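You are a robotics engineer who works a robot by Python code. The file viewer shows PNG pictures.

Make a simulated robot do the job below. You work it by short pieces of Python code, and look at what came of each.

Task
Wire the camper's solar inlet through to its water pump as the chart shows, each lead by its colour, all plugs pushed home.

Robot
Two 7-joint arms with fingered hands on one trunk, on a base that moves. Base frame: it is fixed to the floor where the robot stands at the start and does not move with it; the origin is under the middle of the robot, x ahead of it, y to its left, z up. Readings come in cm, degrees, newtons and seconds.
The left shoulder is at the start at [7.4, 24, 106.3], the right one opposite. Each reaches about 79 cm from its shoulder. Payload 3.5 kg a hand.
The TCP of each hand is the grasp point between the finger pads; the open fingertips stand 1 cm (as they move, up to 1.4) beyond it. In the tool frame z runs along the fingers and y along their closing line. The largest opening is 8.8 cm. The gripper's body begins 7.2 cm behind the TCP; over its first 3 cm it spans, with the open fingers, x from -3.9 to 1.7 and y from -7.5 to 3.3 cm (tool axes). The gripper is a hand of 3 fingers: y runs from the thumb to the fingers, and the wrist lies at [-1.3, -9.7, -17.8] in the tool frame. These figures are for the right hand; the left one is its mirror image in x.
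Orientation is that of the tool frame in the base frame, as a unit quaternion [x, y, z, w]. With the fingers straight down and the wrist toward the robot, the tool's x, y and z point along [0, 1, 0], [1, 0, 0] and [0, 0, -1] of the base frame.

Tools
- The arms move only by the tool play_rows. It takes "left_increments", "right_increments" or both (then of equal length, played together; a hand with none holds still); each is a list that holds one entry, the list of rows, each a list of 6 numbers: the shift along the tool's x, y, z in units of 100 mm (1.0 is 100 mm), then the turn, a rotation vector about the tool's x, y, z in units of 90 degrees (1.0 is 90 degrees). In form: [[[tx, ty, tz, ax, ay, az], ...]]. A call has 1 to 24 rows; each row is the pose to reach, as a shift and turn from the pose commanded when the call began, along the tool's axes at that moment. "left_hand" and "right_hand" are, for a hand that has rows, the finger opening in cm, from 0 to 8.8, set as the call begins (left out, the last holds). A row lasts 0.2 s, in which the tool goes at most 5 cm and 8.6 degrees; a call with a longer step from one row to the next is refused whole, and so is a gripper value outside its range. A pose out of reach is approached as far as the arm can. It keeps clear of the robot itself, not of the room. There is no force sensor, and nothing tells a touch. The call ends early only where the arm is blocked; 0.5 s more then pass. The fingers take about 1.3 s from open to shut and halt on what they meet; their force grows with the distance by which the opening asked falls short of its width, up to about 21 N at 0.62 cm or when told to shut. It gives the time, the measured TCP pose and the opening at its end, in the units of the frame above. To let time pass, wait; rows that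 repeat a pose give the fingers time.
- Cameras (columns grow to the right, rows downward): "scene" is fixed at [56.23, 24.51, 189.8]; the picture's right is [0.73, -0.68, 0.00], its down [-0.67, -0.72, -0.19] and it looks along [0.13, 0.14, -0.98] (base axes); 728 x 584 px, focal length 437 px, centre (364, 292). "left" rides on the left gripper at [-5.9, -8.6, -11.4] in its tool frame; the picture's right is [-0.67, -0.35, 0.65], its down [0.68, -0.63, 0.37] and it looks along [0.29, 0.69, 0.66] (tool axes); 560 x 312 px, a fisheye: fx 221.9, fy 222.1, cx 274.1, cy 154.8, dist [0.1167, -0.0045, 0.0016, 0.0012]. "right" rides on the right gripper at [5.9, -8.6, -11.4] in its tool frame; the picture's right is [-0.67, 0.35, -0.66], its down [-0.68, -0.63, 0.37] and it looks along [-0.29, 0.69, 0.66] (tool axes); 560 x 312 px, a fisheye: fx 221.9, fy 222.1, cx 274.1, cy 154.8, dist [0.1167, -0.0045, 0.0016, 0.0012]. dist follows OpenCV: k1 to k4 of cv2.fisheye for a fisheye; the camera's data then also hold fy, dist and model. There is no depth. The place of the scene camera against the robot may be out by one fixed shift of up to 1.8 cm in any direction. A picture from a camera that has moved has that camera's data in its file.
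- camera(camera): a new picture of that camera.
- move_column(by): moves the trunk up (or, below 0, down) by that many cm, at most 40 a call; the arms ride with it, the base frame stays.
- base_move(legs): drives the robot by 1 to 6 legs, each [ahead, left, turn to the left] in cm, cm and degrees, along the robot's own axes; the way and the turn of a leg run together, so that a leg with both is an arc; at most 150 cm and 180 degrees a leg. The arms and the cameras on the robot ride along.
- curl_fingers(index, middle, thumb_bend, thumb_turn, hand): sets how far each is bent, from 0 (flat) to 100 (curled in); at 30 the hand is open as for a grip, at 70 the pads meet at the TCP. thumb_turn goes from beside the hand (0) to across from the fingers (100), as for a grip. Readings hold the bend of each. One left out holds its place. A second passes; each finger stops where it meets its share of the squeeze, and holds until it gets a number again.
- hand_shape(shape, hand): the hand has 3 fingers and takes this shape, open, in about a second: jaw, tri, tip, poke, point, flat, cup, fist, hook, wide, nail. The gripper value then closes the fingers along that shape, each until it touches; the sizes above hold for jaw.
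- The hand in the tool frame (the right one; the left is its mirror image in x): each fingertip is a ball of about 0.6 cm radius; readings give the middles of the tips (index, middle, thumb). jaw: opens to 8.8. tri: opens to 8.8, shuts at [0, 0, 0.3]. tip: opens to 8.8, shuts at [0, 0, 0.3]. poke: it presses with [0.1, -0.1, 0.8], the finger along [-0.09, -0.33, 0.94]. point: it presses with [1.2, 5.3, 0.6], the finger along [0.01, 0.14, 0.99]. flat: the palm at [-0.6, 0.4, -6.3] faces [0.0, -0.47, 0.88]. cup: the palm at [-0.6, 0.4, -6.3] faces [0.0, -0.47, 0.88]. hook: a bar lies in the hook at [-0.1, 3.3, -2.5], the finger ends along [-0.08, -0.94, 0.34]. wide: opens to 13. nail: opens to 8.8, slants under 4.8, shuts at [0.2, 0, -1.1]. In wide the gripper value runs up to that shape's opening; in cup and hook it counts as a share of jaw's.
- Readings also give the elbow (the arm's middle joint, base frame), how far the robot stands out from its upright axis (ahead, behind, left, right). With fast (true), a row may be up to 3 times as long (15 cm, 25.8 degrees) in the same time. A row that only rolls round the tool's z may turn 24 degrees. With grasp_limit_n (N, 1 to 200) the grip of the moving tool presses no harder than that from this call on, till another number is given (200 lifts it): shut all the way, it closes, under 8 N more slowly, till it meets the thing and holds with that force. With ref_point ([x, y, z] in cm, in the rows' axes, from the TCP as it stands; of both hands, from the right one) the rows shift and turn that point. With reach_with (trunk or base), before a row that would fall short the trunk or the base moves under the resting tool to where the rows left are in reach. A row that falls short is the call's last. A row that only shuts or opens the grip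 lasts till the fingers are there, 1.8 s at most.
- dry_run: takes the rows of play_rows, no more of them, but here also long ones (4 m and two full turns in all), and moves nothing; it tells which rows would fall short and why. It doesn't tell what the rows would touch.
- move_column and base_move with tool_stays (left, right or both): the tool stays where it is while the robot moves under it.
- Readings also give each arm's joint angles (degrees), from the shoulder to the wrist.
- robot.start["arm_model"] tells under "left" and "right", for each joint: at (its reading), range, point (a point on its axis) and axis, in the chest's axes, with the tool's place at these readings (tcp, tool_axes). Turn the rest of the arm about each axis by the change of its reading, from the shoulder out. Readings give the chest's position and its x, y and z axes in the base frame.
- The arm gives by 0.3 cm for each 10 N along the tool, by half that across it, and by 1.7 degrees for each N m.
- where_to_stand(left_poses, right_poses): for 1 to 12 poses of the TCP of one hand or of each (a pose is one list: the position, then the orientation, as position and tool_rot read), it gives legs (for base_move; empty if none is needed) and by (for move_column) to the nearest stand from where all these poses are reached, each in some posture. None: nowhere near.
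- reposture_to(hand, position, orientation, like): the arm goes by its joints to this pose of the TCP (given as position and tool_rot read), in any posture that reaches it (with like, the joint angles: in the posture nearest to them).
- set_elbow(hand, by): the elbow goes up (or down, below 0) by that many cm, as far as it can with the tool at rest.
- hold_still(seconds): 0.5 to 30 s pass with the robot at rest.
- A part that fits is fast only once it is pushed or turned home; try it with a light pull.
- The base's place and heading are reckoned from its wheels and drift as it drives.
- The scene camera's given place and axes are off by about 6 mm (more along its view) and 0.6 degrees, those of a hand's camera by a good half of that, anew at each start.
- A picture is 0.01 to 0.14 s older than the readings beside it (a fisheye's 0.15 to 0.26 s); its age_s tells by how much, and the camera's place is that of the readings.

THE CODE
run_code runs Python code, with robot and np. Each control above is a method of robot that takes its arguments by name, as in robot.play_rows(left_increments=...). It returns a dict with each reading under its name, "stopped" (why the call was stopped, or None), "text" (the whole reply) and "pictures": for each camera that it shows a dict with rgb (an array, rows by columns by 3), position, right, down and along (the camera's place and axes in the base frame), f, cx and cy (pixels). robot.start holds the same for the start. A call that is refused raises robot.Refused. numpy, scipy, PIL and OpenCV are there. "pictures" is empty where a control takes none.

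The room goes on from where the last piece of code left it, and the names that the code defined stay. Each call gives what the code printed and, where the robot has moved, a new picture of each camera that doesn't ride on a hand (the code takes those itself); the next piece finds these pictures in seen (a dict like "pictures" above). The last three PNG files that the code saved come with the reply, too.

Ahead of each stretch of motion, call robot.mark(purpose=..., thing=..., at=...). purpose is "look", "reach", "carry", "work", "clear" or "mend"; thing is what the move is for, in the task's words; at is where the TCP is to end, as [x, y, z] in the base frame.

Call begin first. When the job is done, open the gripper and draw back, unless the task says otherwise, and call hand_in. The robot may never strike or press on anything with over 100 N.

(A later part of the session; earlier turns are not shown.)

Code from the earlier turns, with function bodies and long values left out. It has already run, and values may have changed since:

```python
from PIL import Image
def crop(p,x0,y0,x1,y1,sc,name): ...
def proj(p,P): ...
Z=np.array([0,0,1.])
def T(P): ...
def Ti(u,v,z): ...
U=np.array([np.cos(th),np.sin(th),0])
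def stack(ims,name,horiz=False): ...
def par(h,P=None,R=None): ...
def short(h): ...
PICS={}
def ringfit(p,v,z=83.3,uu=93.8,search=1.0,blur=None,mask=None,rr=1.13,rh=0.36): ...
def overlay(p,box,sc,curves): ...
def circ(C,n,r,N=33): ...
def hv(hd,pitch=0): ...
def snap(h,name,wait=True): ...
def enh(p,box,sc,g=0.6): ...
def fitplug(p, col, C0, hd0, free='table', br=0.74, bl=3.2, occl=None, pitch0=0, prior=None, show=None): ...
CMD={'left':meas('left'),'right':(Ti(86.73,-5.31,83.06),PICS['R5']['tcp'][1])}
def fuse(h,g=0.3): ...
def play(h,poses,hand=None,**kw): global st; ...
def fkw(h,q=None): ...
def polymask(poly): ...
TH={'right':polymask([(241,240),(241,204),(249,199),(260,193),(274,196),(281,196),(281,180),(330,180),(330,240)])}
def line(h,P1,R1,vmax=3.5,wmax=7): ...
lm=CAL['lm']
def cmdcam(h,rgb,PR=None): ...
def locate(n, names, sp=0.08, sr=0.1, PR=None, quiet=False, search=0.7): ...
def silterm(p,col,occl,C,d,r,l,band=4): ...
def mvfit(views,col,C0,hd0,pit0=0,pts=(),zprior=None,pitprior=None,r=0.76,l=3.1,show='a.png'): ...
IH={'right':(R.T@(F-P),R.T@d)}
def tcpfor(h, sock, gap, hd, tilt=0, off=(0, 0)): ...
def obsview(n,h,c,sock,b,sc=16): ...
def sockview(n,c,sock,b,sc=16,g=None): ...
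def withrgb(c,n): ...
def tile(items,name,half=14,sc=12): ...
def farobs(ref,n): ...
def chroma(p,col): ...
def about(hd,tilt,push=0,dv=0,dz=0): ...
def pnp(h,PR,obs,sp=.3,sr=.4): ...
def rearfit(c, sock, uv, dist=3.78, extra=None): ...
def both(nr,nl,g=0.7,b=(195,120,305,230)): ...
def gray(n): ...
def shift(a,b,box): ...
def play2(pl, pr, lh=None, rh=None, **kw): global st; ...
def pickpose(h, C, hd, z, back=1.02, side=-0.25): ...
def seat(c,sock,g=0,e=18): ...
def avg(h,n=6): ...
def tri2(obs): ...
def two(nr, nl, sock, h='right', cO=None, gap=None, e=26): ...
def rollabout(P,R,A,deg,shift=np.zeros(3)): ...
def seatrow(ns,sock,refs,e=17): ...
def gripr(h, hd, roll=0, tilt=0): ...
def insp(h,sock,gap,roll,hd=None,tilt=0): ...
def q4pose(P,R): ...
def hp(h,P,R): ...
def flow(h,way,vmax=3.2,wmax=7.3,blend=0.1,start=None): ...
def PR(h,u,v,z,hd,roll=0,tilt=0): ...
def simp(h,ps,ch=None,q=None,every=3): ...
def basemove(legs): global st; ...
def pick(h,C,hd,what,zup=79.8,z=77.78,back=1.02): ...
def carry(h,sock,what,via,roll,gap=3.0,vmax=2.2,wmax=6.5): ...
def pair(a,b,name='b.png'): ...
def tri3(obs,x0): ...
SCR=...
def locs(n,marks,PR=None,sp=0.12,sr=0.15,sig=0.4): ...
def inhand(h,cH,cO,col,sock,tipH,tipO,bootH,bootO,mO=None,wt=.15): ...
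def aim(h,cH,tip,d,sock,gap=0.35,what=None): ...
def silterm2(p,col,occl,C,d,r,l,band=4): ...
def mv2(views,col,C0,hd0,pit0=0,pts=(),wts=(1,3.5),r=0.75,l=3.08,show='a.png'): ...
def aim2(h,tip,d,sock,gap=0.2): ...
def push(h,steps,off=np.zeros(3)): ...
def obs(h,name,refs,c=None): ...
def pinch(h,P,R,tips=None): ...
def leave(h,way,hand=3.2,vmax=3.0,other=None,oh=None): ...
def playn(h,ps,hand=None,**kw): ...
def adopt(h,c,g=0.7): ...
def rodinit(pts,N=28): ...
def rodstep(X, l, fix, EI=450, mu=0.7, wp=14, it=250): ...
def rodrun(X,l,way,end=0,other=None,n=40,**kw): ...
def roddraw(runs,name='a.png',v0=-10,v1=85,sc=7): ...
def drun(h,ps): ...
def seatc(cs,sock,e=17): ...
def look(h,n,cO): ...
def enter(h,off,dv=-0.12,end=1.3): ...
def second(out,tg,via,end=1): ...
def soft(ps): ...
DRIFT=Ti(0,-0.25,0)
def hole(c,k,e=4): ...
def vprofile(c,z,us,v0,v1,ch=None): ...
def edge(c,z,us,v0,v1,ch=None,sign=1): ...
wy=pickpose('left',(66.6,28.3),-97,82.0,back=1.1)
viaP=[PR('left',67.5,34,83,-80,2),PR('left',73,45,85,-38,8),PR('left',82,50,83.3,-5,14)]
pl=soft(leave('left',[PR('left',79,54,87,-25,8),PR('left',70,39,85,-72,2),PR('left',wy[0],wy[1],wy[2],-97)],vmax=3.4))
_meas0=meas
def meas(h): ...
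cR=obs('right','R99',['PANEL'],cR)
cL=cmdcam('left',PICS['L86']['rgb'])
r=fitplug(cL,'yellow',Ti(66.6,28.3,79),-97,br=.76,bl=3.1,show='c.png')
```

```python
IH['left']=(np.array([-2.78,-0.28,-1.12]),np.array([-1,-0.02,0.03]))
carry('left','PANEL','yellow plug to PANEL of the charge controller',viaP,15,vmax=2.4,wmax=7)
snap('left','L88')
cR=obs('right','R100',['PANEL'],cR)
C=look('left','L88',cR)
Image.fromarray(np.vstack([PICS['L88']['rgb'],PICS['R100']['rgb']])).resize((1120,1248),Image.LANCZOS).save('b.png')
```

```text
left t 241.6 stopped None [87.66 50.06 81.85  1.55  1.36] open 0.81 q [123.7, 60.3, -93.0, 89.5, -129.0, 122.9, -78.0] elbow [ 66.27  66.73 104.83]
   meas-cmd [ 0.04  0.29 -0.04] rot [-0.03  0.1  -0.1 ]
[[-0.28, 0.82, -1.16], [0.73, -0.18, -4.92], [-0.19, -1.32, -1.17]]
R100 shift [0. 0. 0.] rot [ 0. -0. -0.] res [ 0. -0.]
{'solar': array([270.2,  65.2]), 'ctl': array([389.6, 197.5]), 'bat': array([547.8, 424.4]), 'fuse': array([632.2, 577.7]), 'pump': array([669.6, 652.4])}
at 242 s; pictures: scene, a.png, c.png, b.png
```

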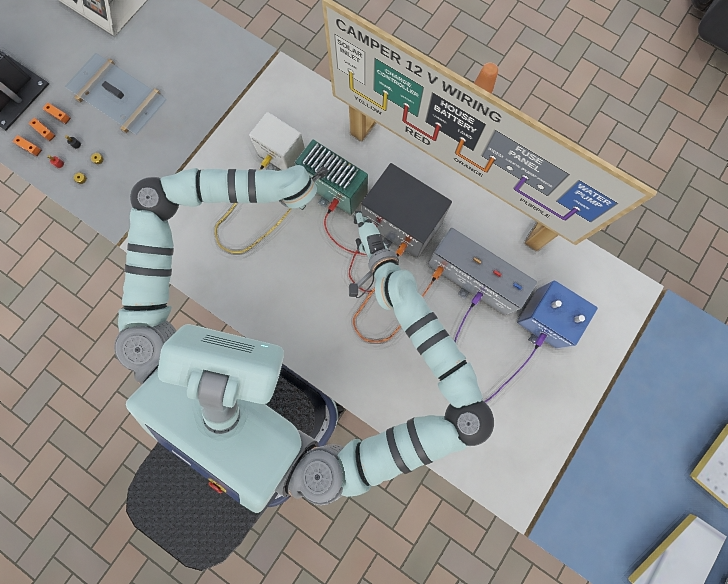

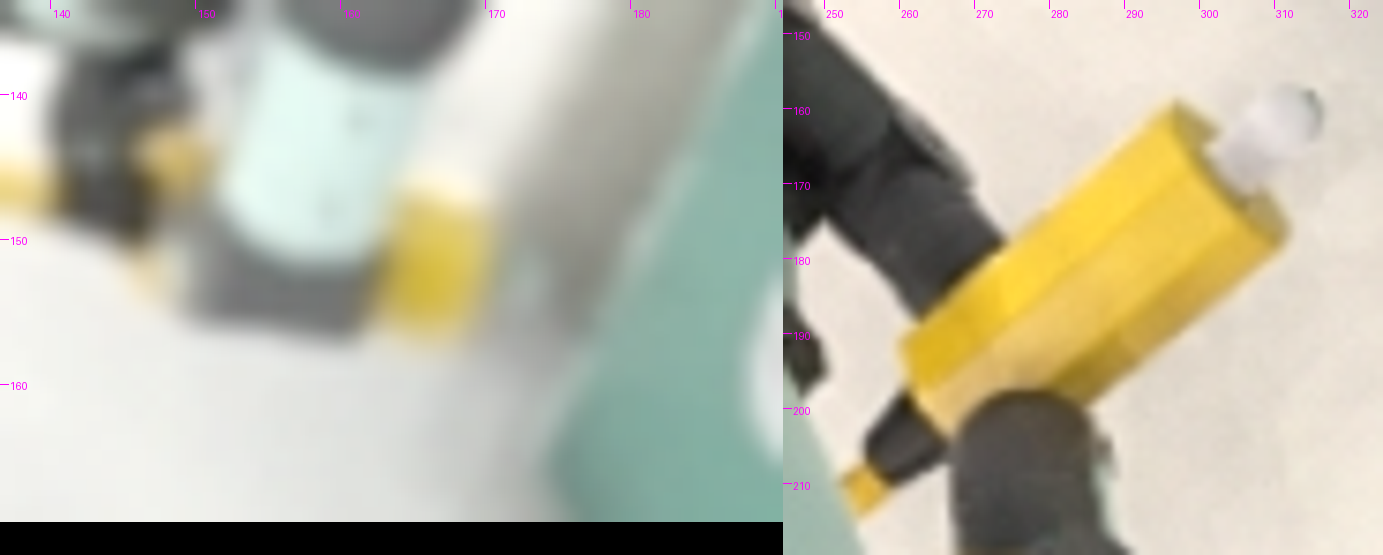

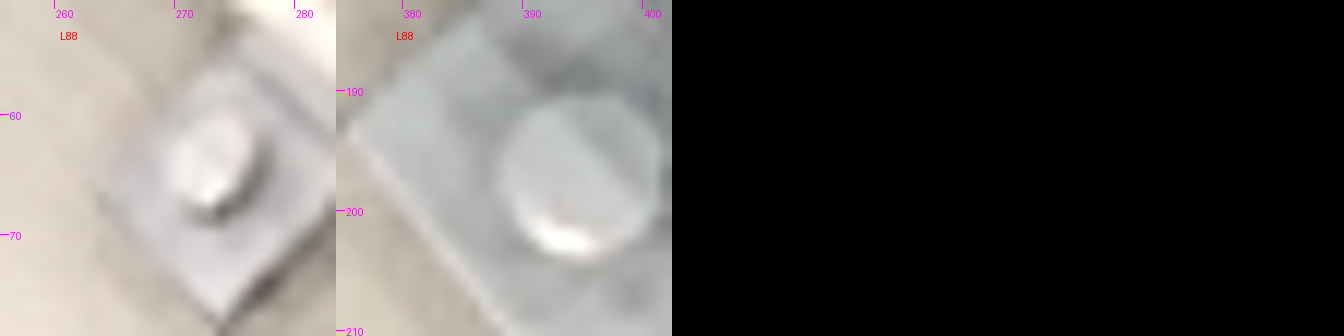

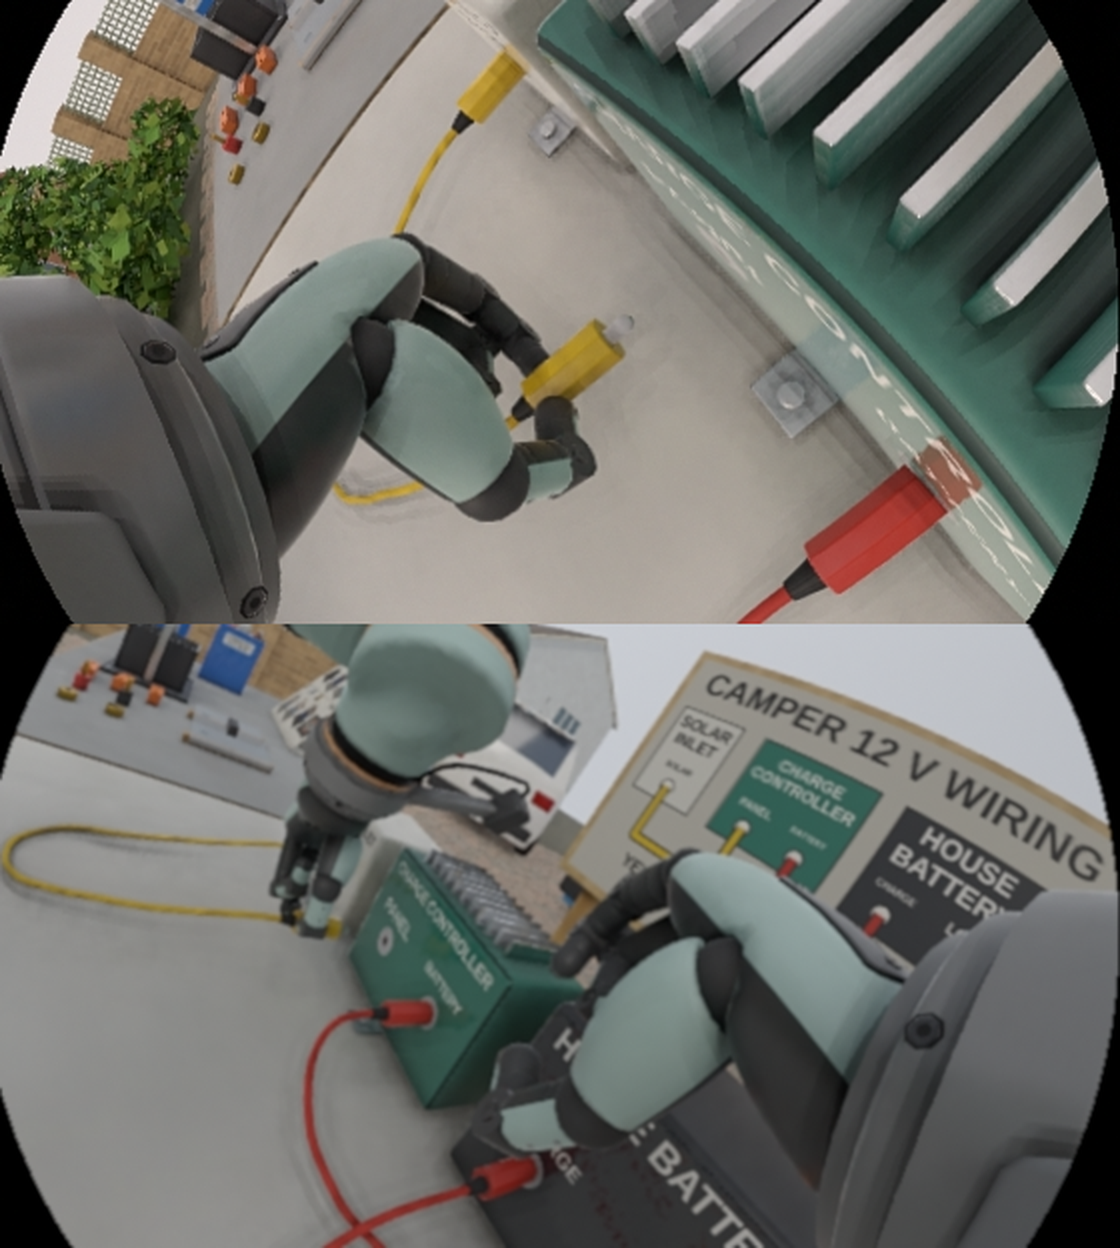

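```python
snap('left','L89')
cR=obs('right','R101',['PANEL'],cR)
C=look('left','L89',cR)
print(par('left',*meas('left')),par('left',*fkw('left')), PICS['L89'].get('age_s'))
tile([('R101',(192,158)),('R101',(168,152))],'b.png')
```

```text
R101 shift [ 0. -0. -0.] rot [-0. -0. -0.] res [0. 0.]
{'solar': array([270.2,  65.2]), 'ctl': array([389.6, 197.5]), 'bat': array([547.8, 424.4]), 'fuse': array([632.2, 577.7]), 'pump': array([669.6, 652.4])}
[87.71 50.35 81.81  1.45  1.27] [87.38 50.46 82.11  1.68  1.47] 0.222
at 242 s; pictures: a.png, c.png, b.png
```

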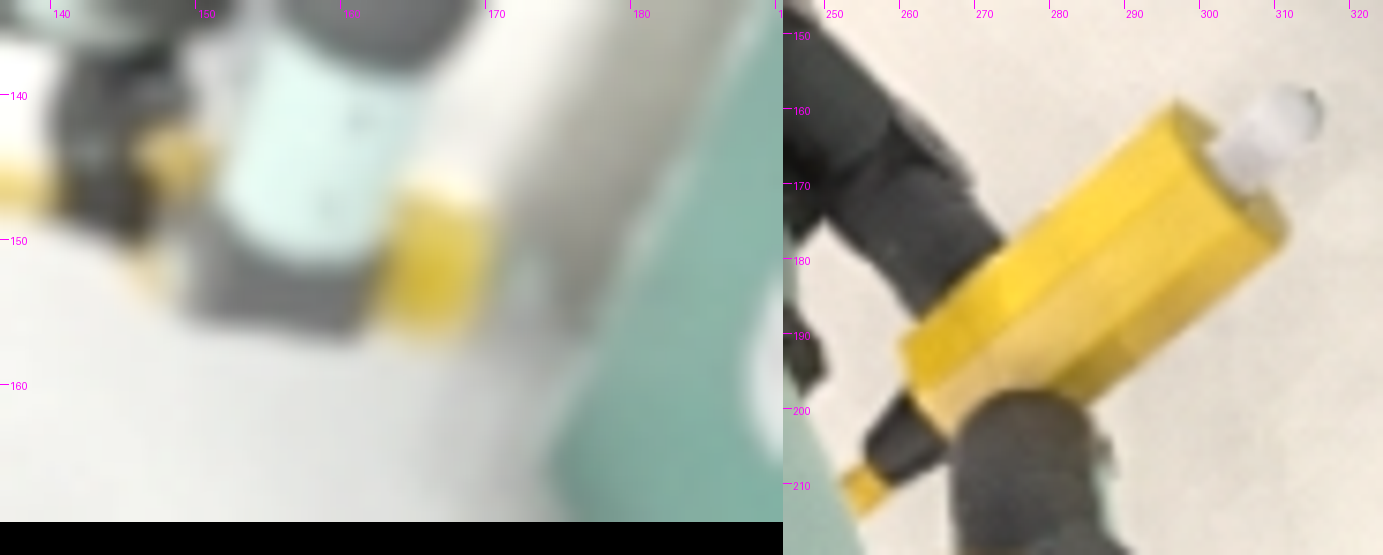

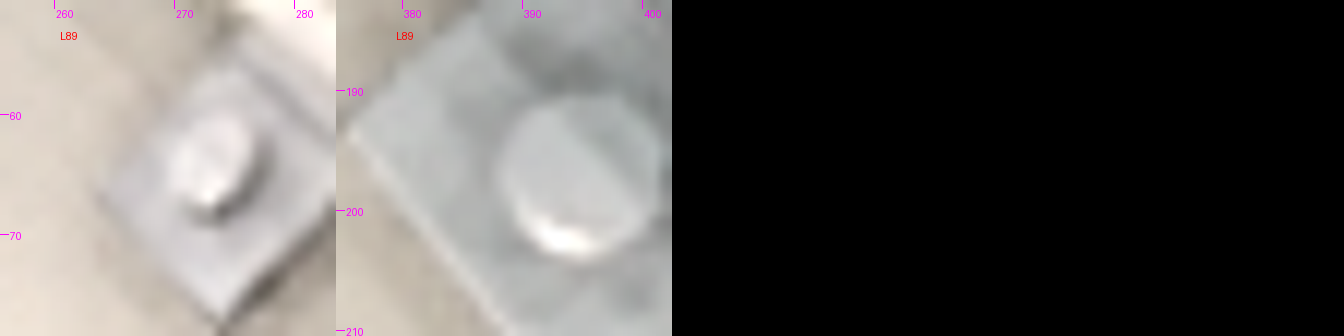

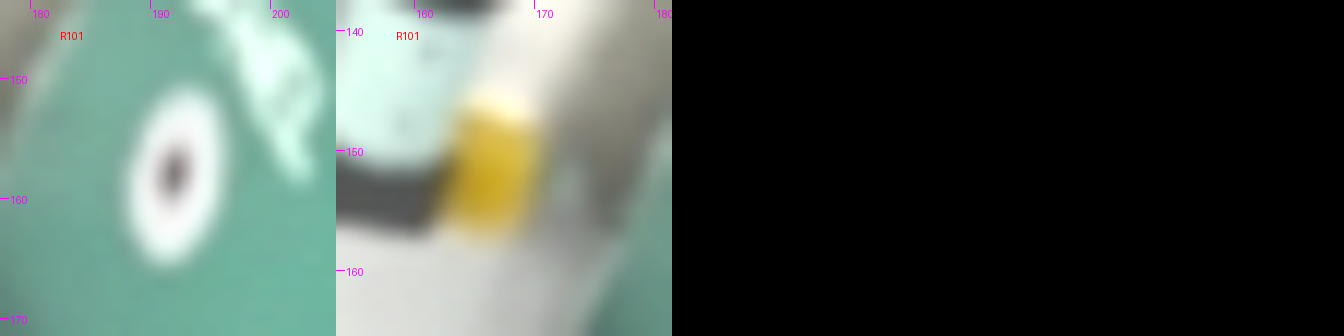

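```python
st=robot.hold_still(seconds=0.5)
snap('left','L90')
cR=obs('right','R102',['PANEL'],cR)
C=look('left','L90',cR)
print(par('left'),par('left',*meas('left')),par('left',*fkw('left')))
```

```text
R102 shift [-0.01  0.01  0.01] rot [0.01 0.   0.  ] res [-0. -0.]
{'solar': array([270. ,  64.9]), 'ctl': array([389.2, 197.3]), 'bat': array([547.3, 424.7]), 'fuse': array([631.6, 578.2]), 'pump': array([668.9, 652.9])}
[87.66 50.06 81.85  1.55  1.36] [87.71 50.31 81.76  1.51  1.44] [87.36 50.46 82.15  1.72  1.64]
at 242 s; pictures: scene, a.png, c.png
```

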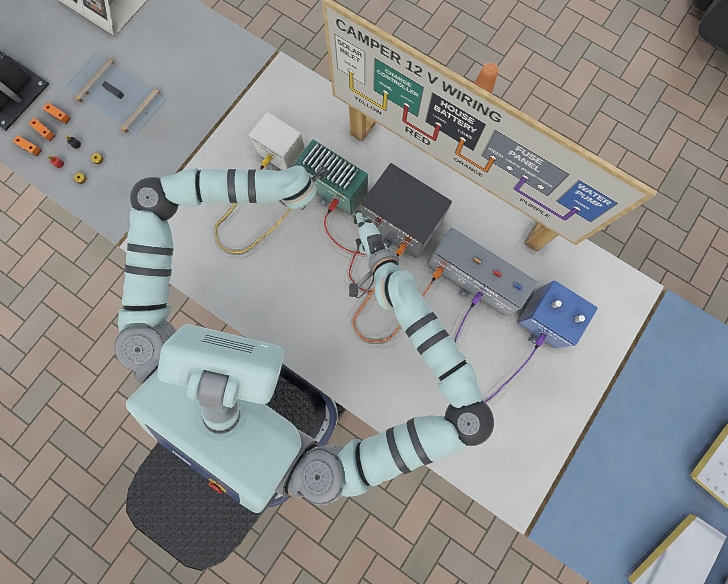

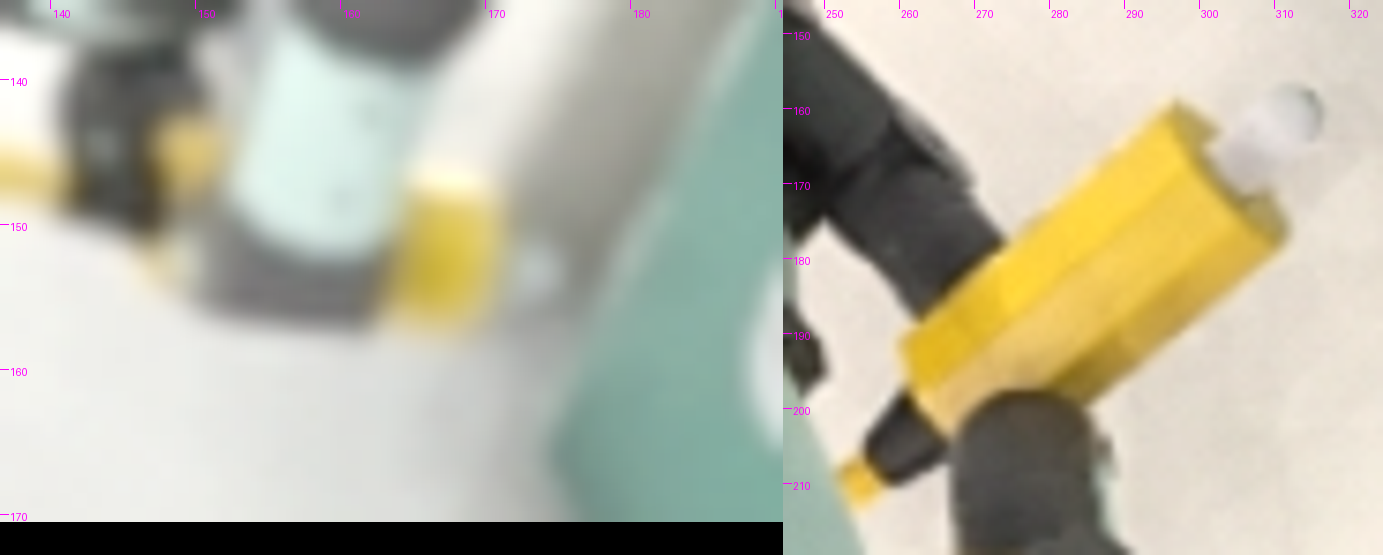

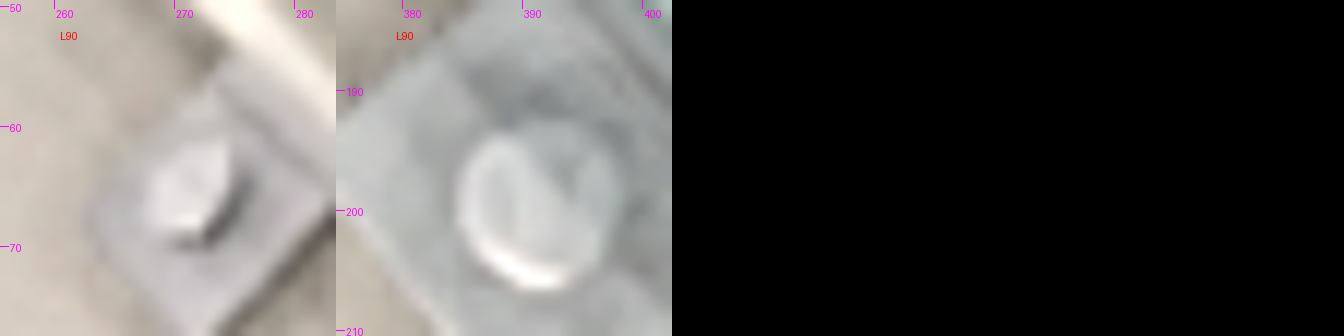

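```python
cH=locs('L90',[('ctl',(391.3,199.4)),('solar',(271.5,65.2))],PR=meas('left'))
mO=polymask([(150,157),(150,150),(153,143),(155,132),(168,132),(165,146),(163,157)])
F,d=mv2([(cH,TH['left']),(cR,mO)],'yellow',C,0,0,wts=(1,2),pts=[(cH,0.9,np.array([312.8,160.5]),.4),(cH,-4.1,np.array([256.8,207.5]),.5),(cR,0.9,np.array([174,153.2]),.6)])
Sk=lm['PANEL'];tip=F+0.9*d
print('F-S',T(F-Sk),'tip-S',T(tip-Sk),'d',T(d))
p_,l_=pinch('left',*cH['tcp']);print('pinch',T(p_-Sk),T(l_))
p_,l_=pinch('left',*meas('left'));print('pinch meas',T(p_-Sk),T(l_))
print(proj(cR,tip),proj(cR,F-4.1*d),proj(cH,tip),proj(cH,F-4.1*d))
```

```text
L90 true-CMD [ 0.    0.44 -0.09] rot [0.01 0.01 0.12] res [ 0.01 -0.2  -0.17  0.18]
C [88.9  50.48 83.1 ] hd,pitch [-1.17 -0.26] dil [-0.13 -0.3 ]
F-S [-3.87  0.3   0.02] tip-S [-2.97  0.28  0.02] d [ 1.   -0.02 -0.  ]
pinch [-6.45  0.41 -0.11] [ 0.05  2.07 -0.56]
pinch meas [-6.41  0.23 -0.11] [ 0.05  2.07 -0.56]
[174.5  153.77] [141.65 146.87] [313.53 160.35] [256.46 207.52]
at 242 s; pictures: a.png
```

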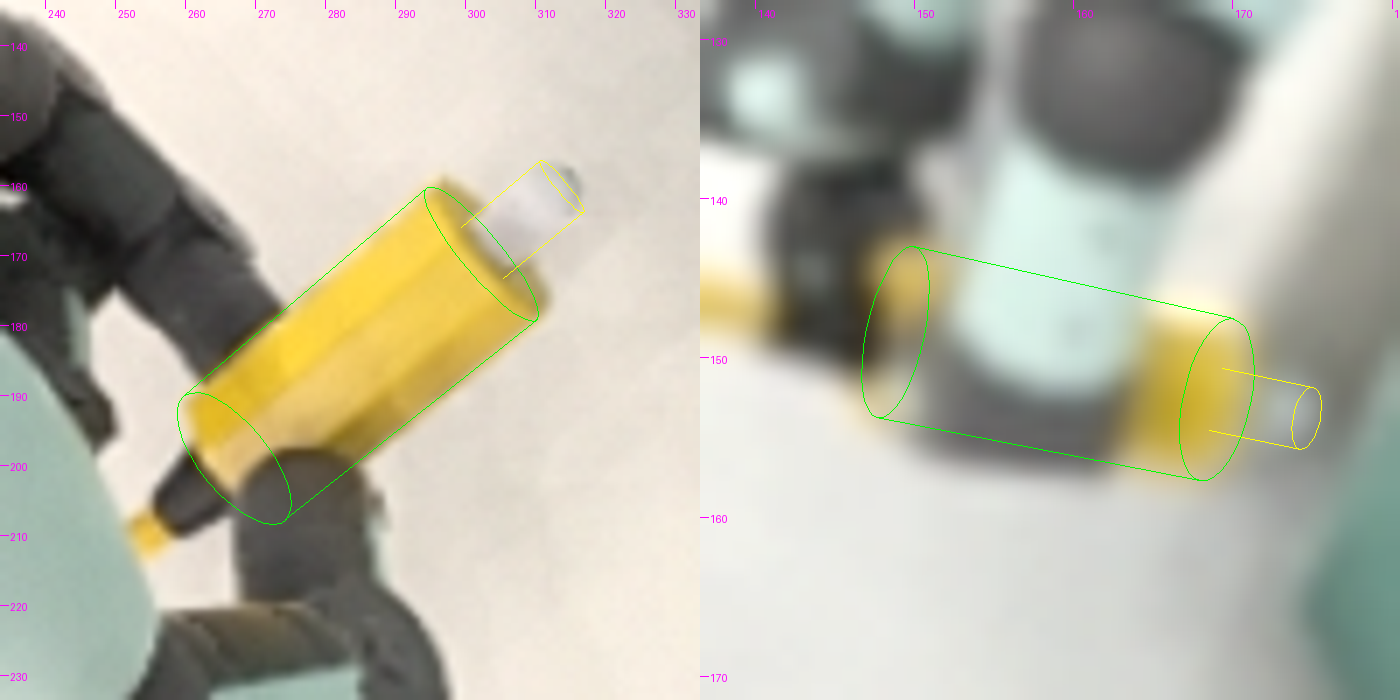

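```python
aim('left',cH,tip,hv(-1.2,0),'PANEL',gap=0.3)
snap('left','L91');snap('right','R103');PICS['R103']['rgb']=avg('right',4).astype(np.uint8)
two('L91','R103','PANEL',h='left',cO=cR,e=20)
cq=cmdcam('left',PICS['L91']['rgb'],meas('left'));sc_={k:proj(cq,SCR[k]).round(1) for k in ('solar','ctl')};print(sc_)
tile([('L91',tuple(v)) for v in sc_.values()],'c.png')
p_,l_=pinch('left',*meas('left'));print('pinch meas',T(p_-Sk),T(l_))
```

```text
left 7 every row is in reach
left t 243.4 stopped None [90.35 49.7  81.83  2.75  1.36] open 0.73 q [123.6, 56.0, -93.6, 81.1, -128.7, 121.9, -80.6] elbow [ 67.05  64.77 104.81]
   meas-cmd [ 0.07  0.14 -0.12] rot [-0.24 -0.4  -0.31]
[[-0.28, 0.82, -1.16], [0.73, -0.18, -4.92], [-0.31, -1.37, -1.26]] fk-cmd [-0.33  0.15  0.24 -0.19  0.51]
{'solar': array([251.9,  79.3]), 'ctl': array([354.6, 216.2])}
pinch meas [-3.65 -0.25 -0.11] [-0.1   2.08 -0.67]
at 243 s; pictures: scene, a.png, c.png
```

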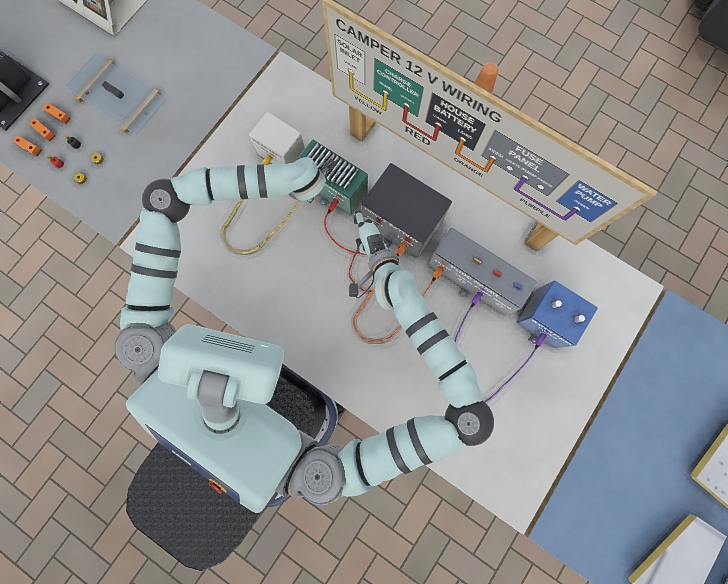

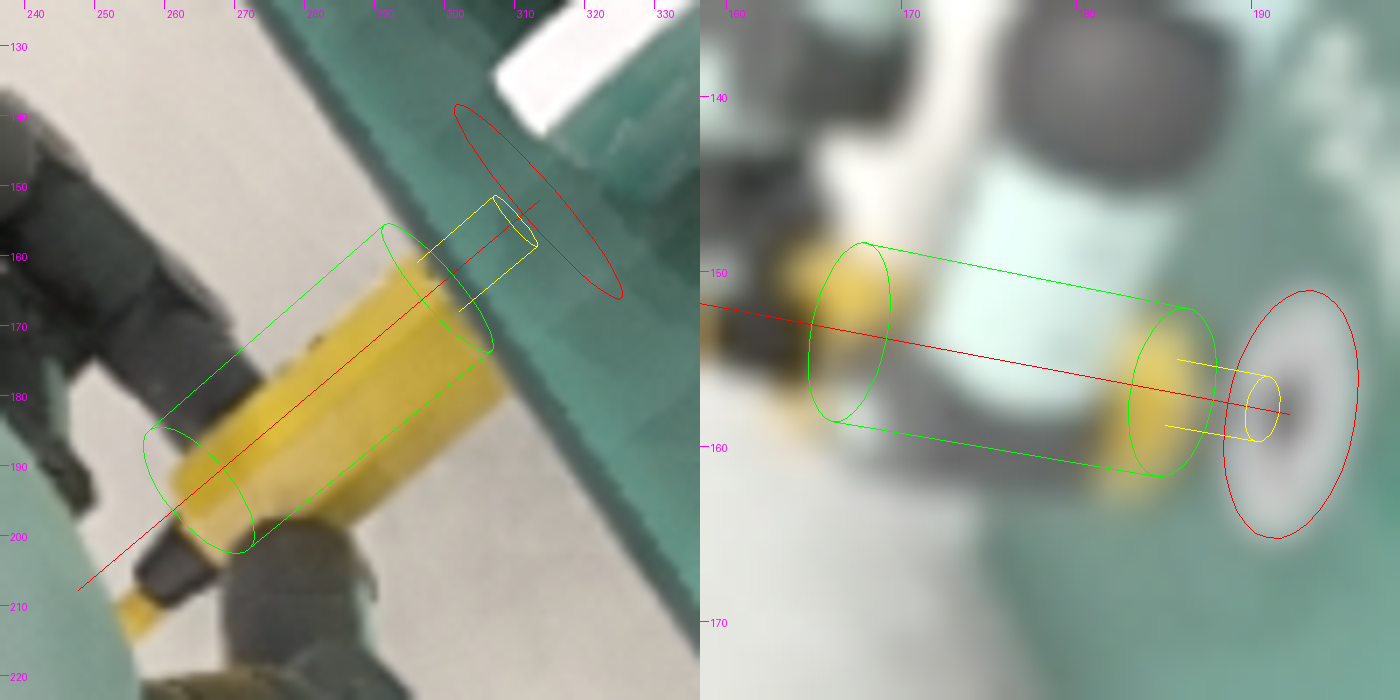

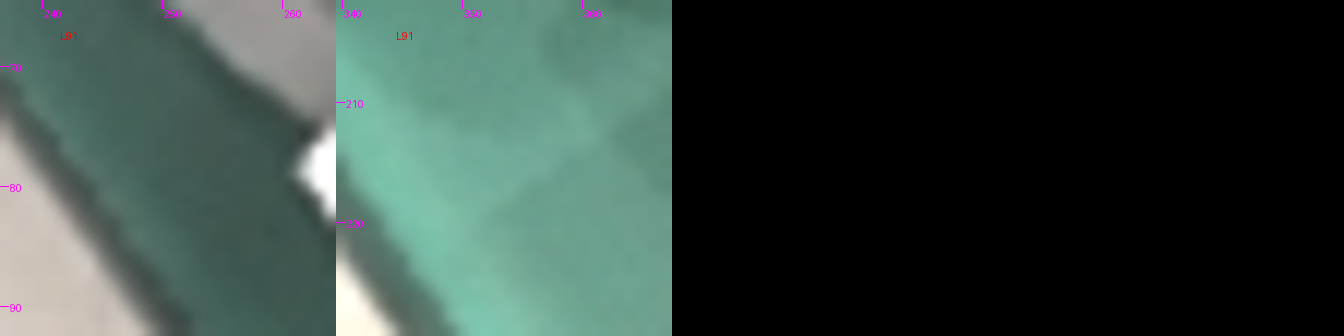

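```python
st=robot.hold_still(seconds=0.5)
snap('left','L92');snap('right','R104');PICS['R104']['rgb']=avg('right',6).astype(np.uint8)
print(st['left_fingertips'],par('left'),par('left',*meas('left')),par('left',*fkw('left')))
cq=cmdcam('left',PICS['L92']['rgb'],meas('left'));cq2=dict(cR);cq2['rgb']=PICS['R104']['rgb']
b=(155,140,200,172);im1=overlay(enh(cq2,b,1,.8),b,16,[(np.array([Sk-6*U,Sk]),(255,0,0)),(circ(Sk,U,1.11),(255,0,0))])
b=(245,146,325,220);im2=overlay(enh(cq,b,1,.9),b,7,[])
stack([im1,im2],'a.png',True)
Image.fromarray(PICS['L92']['rgb']).resize((1120,624),Image.LANCZOS).save('b.png')
```

```text
[[-0.28, 0.82, -1.16], [0.73, -0.18, -4.92], [-0.31, -1.37, -1.26]] [90.35 49.7  81.83  2.75  1.36] [90.4  49.83 81.71  2.42  1.84] [90.02 49.94 82.01  2.58  1.95]
at 244 s; pictures: scene, a.png, b.png
```

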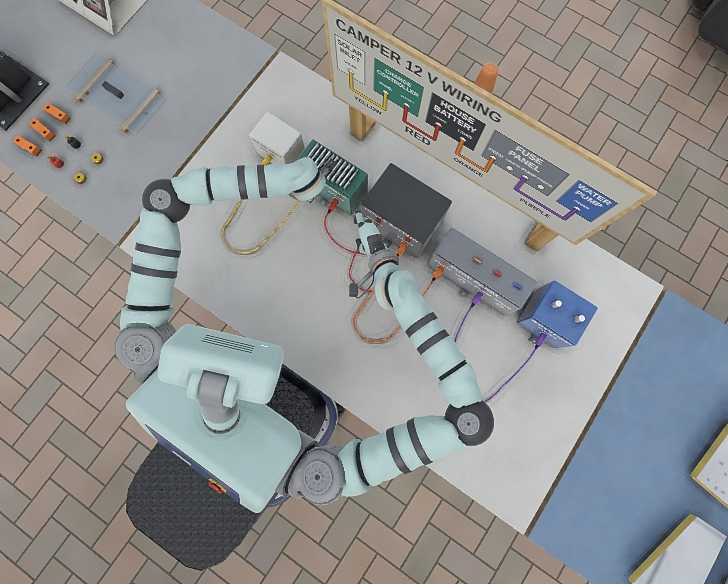

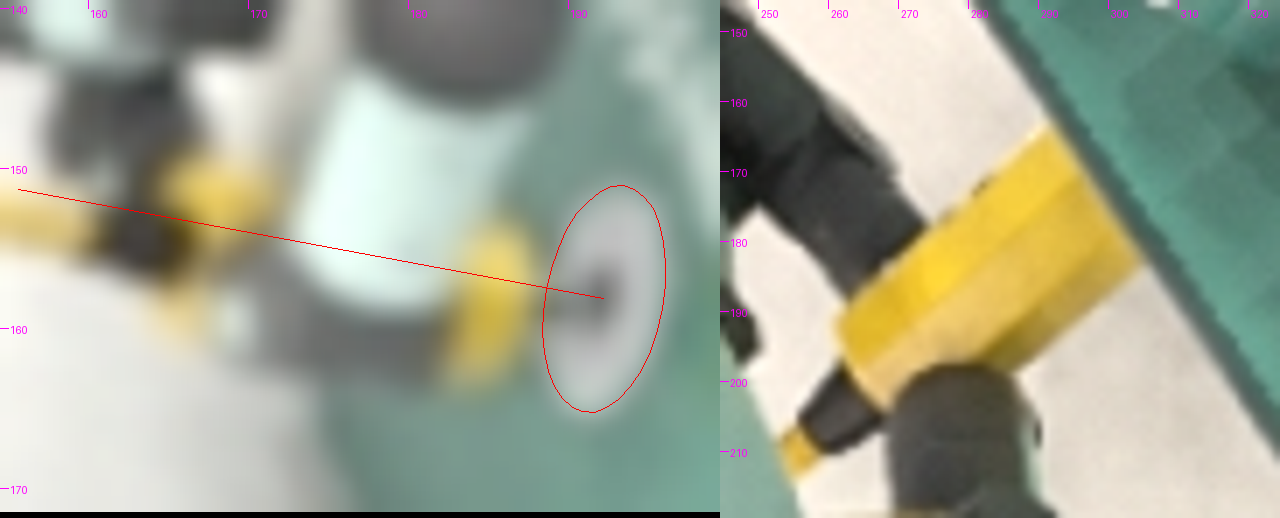

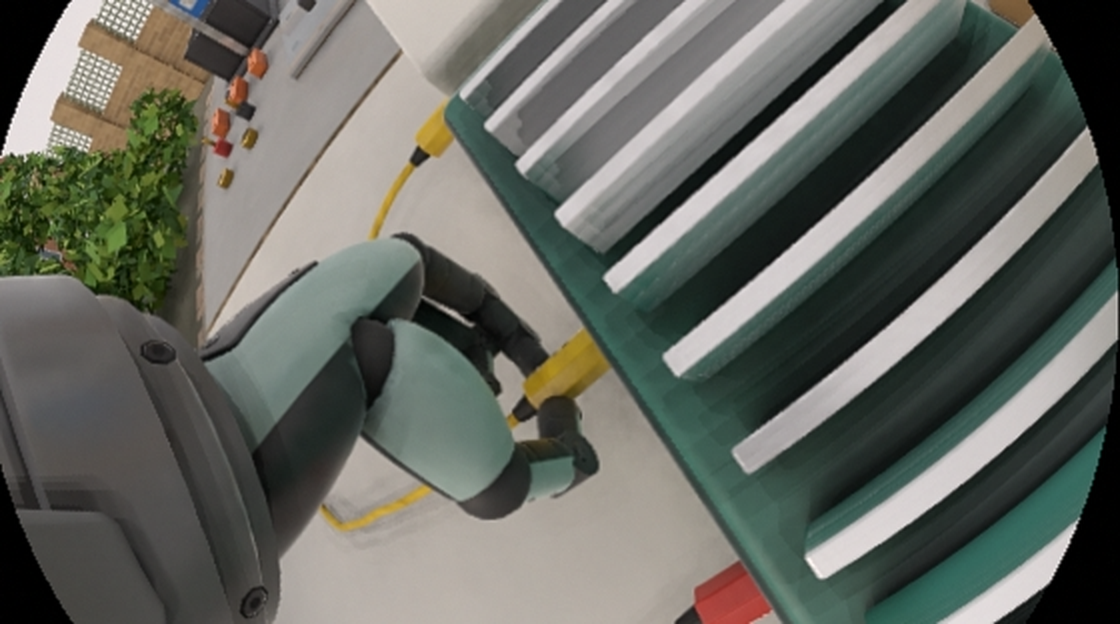

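```python
Pm,Rm=meas('left');P90,R90=cH['tcp']
offT=Ti(-0.05,0.19,0.0)
cH2=cmdcam('left',PICS['L92']['rgb'],(Pm+offT,Rm));cH2['tcp']=(Pm+offT,Rm)
mO=polymask([(169,163),(169,156),(173,151),(175,140),(189,140),(186,150),(182,163)])
mH=TH['left']|polymask([(275,140),(330,140),(330,215),(304,183),(290,163)])
F2,d2=mv2([(cH2,mH),(cq2,mO)],'yellow',Sk-2.75*U,0,0,wts=(1,2),pts=[(cH2,-4.1,np.array([257.3,207.5]),.5),(cq2,-4.1,np.array([160.5,154]),.4)])
tip2=F2+0.9*d2;print('tip-S',T(tip2-Sk),'F-S',T(F2-Sk),T(d2))
print('in hand before',R90.T@(F-P90),R90.T@d,'now',Rm.T@(F2-Pm-offT),Rm.T@d2)
print('cam',T(cH2['position']))
```

```text
C [91.6  50.08 82.89] hd,pitch [ 0.94 -1.08] dil [-0.11  0.21]
tip-S [-0.27 -0.03 -0.23] F-S [-1.17 -0.04 -0.21] [ 1.    0.02 -0.02]
in hand before [-2.81 -0.45 -1.18] [-1.   -0.04  0.04] now [-2.83 -0.31 -1.01] [-1.   -0.01  0.06]
cam [96.27 45.01 95.39]
at 244 s; pictures: a.png
```

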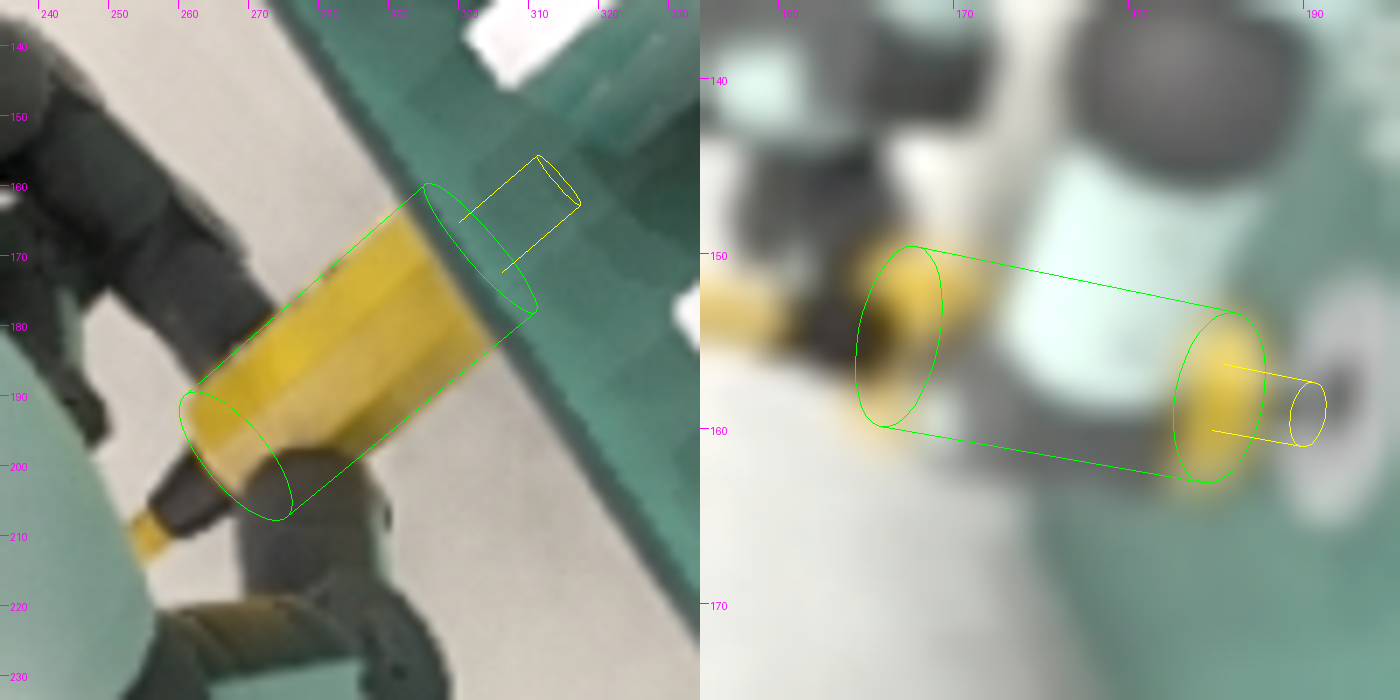

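```python
robot.mark(purpose='work',thing='push the yellow plug home in PANEL',at=list(map(float,CMD['left'][0]+1.6*U)))
enter('left',Ti(0,0.09,0.16),dv=-0.08)
snap('left','L93');snap('right','R105');PICS['R105']['rgb']=avg('right',6).astype(np.uint8)
cq2=dict(cR);cq2['rgb']=PICS['R105']['rgb']
Pm,Rm=meas('left');cH3=cmdcam('left',PICS['L93']['rgb'],(Pm+offT,Rm))
stack([seat(cq2,'PANEL',e=20),seat(cH3,'PANEL',e=45)],'a.png',True)
p_,l_=pinch('left',*meas('left'));print('pinch meas',T(p_-Sk),T(l_))
```

```text
left t 245.4 stopped None [91.65 49.71 81.99  2.75  1.36] open 0.75 q [124.0, 54.2, -94.3, 76.8, -128.3, 121.9, -83.0] elbow [ 67.43  63.71 104.84]
[[-0.3, 0.79, -0.97], [0.73, -0.18, -4.92], [-0.23, -1.3, -1.27]] fk-cmd [-0.68  0.12  0.51  0.07  0.38]
   meas-cmd [-0.41  0.08  0.19] rot [-0.35 -0.12  0.  ]
pinch meas [-2.85 -0.3   0.27] [-0.    1.94 -0.84]
at 245 s; pictures: scene, a.png
```

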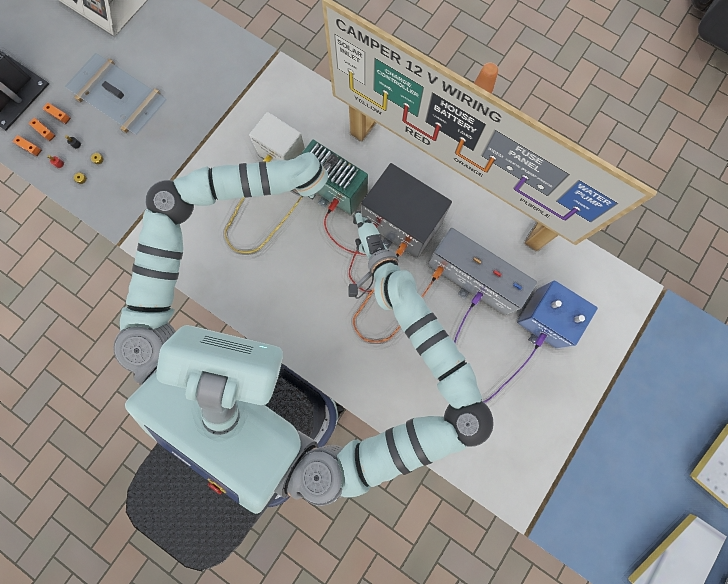

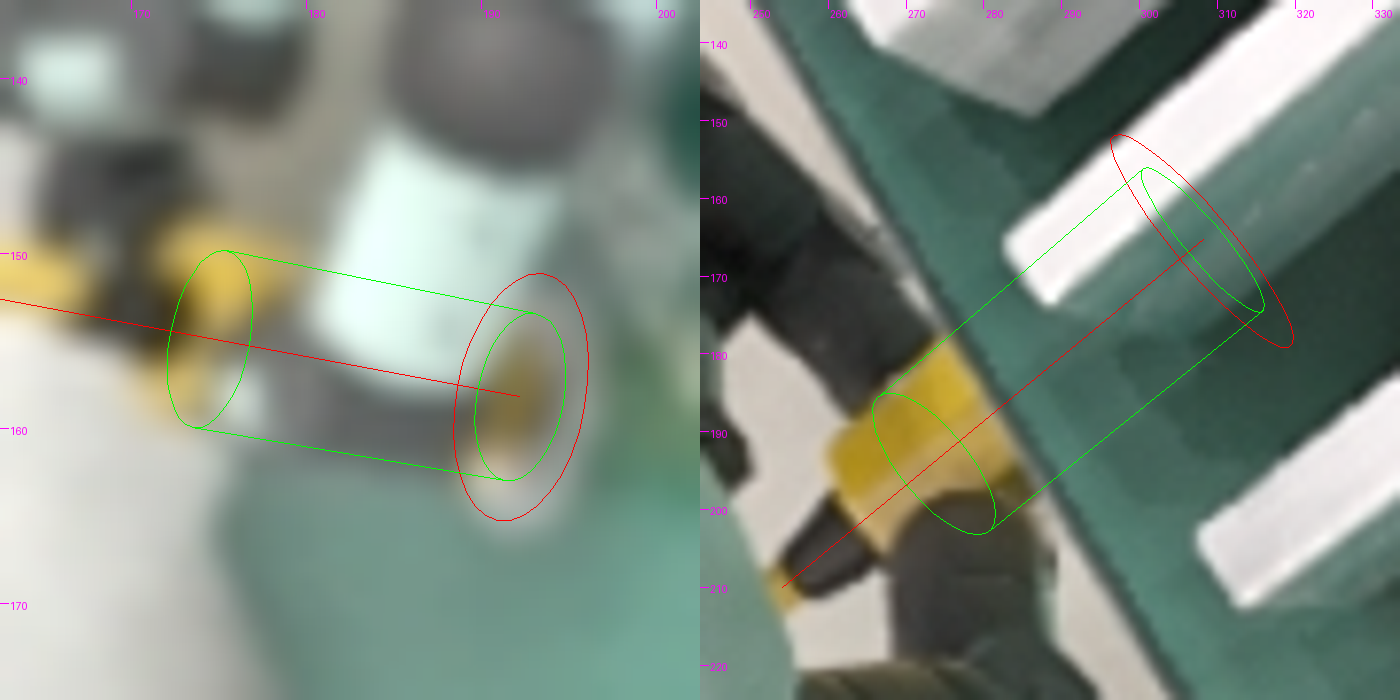

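```python
P_,R_=CMD['left']
play('left',[(P_+k*U+z*Z,R_) for k,z in((0.15,-0.1),(0.35,-0.17),(0.55,-0.2),(0.6,-0.2))]);short('left');print(st['left_fingertips'],'fk-cmd',par('left',*fkw('left'))-par('left'));fuse('left',0)
snap('left','L94');snap('right','R106');PICS['R106']['rgb']=avg('right',6).astype(np.uint8)
cq2=dict(cR);cq2['rgb']=PICS['R106']['rgb']
Pm,Rm=meas('left');cH3=cmdcam('left',PICS['L94']['rgb'],(Pm+offT,Rm))
stack([seat(cq2,'PANEL',e=20),seat(cH3,'PANEL',e=55)],'a.png',True)
p_,l_=pinch('left',*meas('left'));print('pinch meas',T(p_-Sk),T(l_))
```

```text
left t 246.5 stopped None [92.25 49.71 81.79  2.75  1.36] open 0.74 q [123.6, 53.3, -94.4, 75.0, -128.3, 121.3, -83.5] elbow [ 67.88  63.53 104.54]
[[-0.3, 0.79, -0.97], [0.73, -0.18, -4.92], [-0.14, -1.33, -1.22]] fk-cmd [-0.75  0.11  0.46  0.1   0.52]
   meas-cmd [-0.38  0.14  0.06] rot [-0.42 -0.41 -0.02]
pinch meas [-2.26 -0.26 -0.09] [ 0.09  1.98 -0.8 ]
at 247 s; pictures: scene, a.png
```

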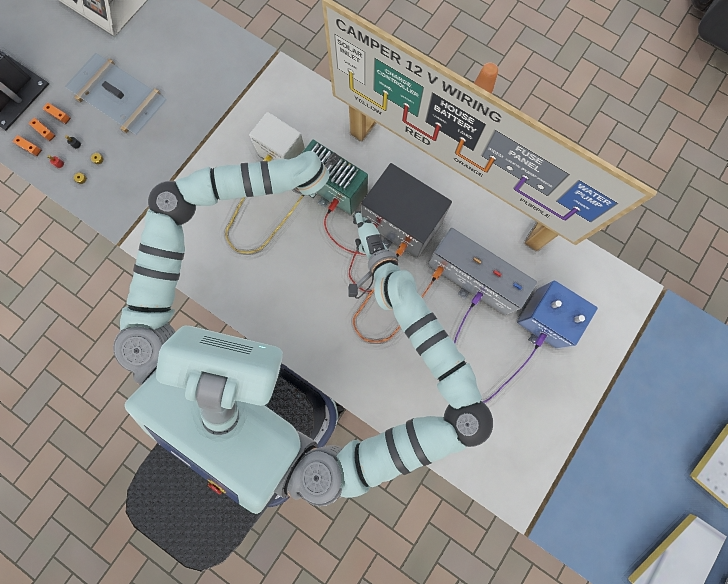

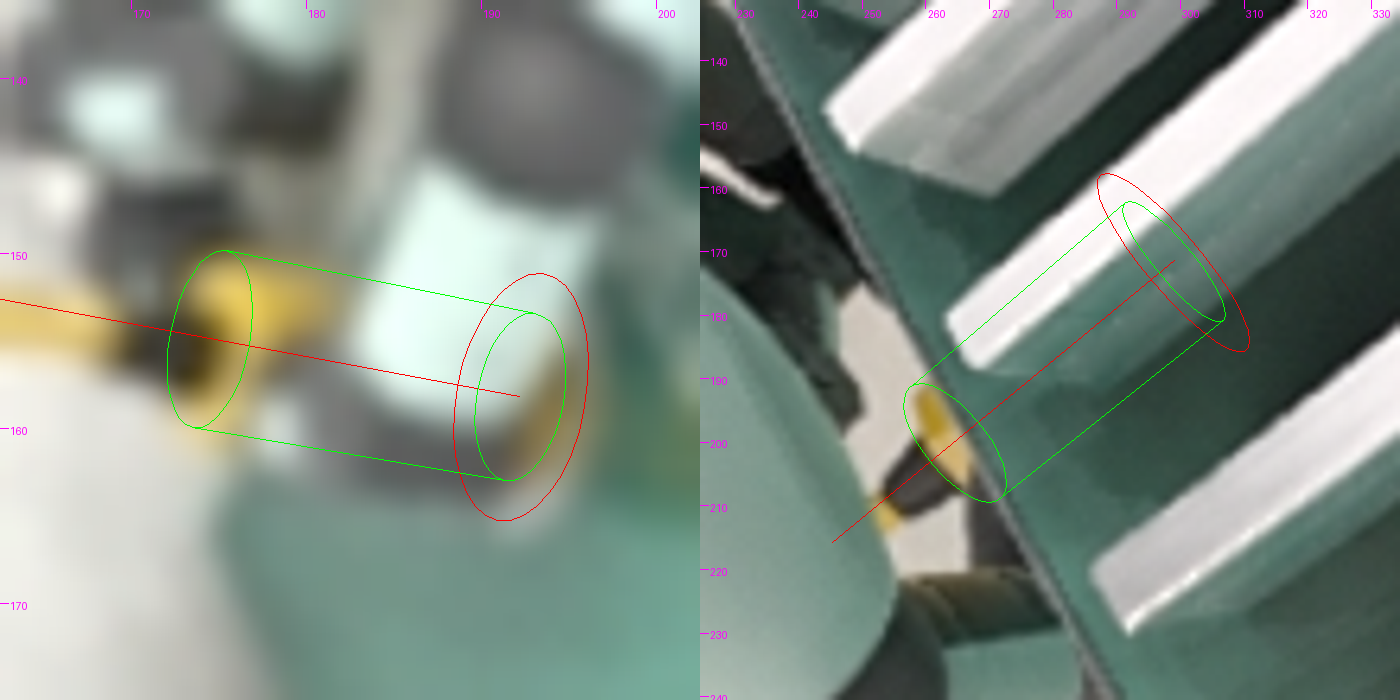

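```python
push('left',(0.15,))
p_,l_=pinch('left',*meas('left'));print('pinch meas',T(p_-Sk),T(l_))
snap('right','R107');PICS['R107']['rgb']=avg('right',6).astype(np.uint8)
c1=dict(cR);c1['rgb']=PICS['R107']['rgb']
robot.mark(purpose='work',thing='check the yellow plug in PANEL with a light pull',at=list(map(float,CMD['left'][0]-0.95*U)))
push('left',(-0.4,-0.78,-0.95))
p_,l_=pinch('left',*meas('left'));print('pinch meas',T(p_-Sk),T(l_))
snap('left','L95');snap('right','R108');PICS['R108']['rgb']=avg('right',6).astype(np.uint8)
c2=dict(cR);c2['rgb']=PICS['R108']['rgb']
stack([seat(c1,'PANEL',e=20),seat(c2,'PANEL',e=20)],'a.png',True)
Pm,Rm=meas('left');cH3=cmdcam('left',PICS['L95']['rgb'],(Pm+offT,Rm));seat(cH3,'PANEL',e=55).save('b.png')
```

```text
left t 246.9 stopped None [92.4  49.71 81.79  2.75  1.36] open 0.74 q [123.6, 53.1, -94.5, 74.5, -128.3, 121.2, -83.7] elbow [ 67.99  63.33 104.49]
[[-0.3, 0.79, -0.97], [0.73, -0.18, -4.92], [0.0, -1.31, -1.22]] fk-cmd [-0.76  0.29  0.58  0.14  0.6 ]
   meas-cmd [-0.47  0.09  0.16] rot [-0.33 -0.32  0.01]
pinch meas [-2.27 -0.3   0.01] [ 0.23  1.97 -0.79]
left t 247.7 stopped None [91.45 49.71 81.79  2.75  1.36] open 0.74 q [123.9, 54.3, -94.3, 76.9, -128.3, 121.4, -82.6] elbow [ 67.51  63.85 104.76]
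[[-0.3, 0.79, -0.97], [0.73, -0.18, -4.92], [-0.14, -1.27, -1.22]] fk-cmd [-0.04  0.3   0.45  0.04  0.59]
   meas-cmd [0.14 0.04 0.04] rot [-0.31 -0.5  -0.31]
pinch meas [-2.55 -0.34 -0.11] [ 0.1   1.93 -0.78]
at 248 s; pictures: scene, a.png, b.png
```

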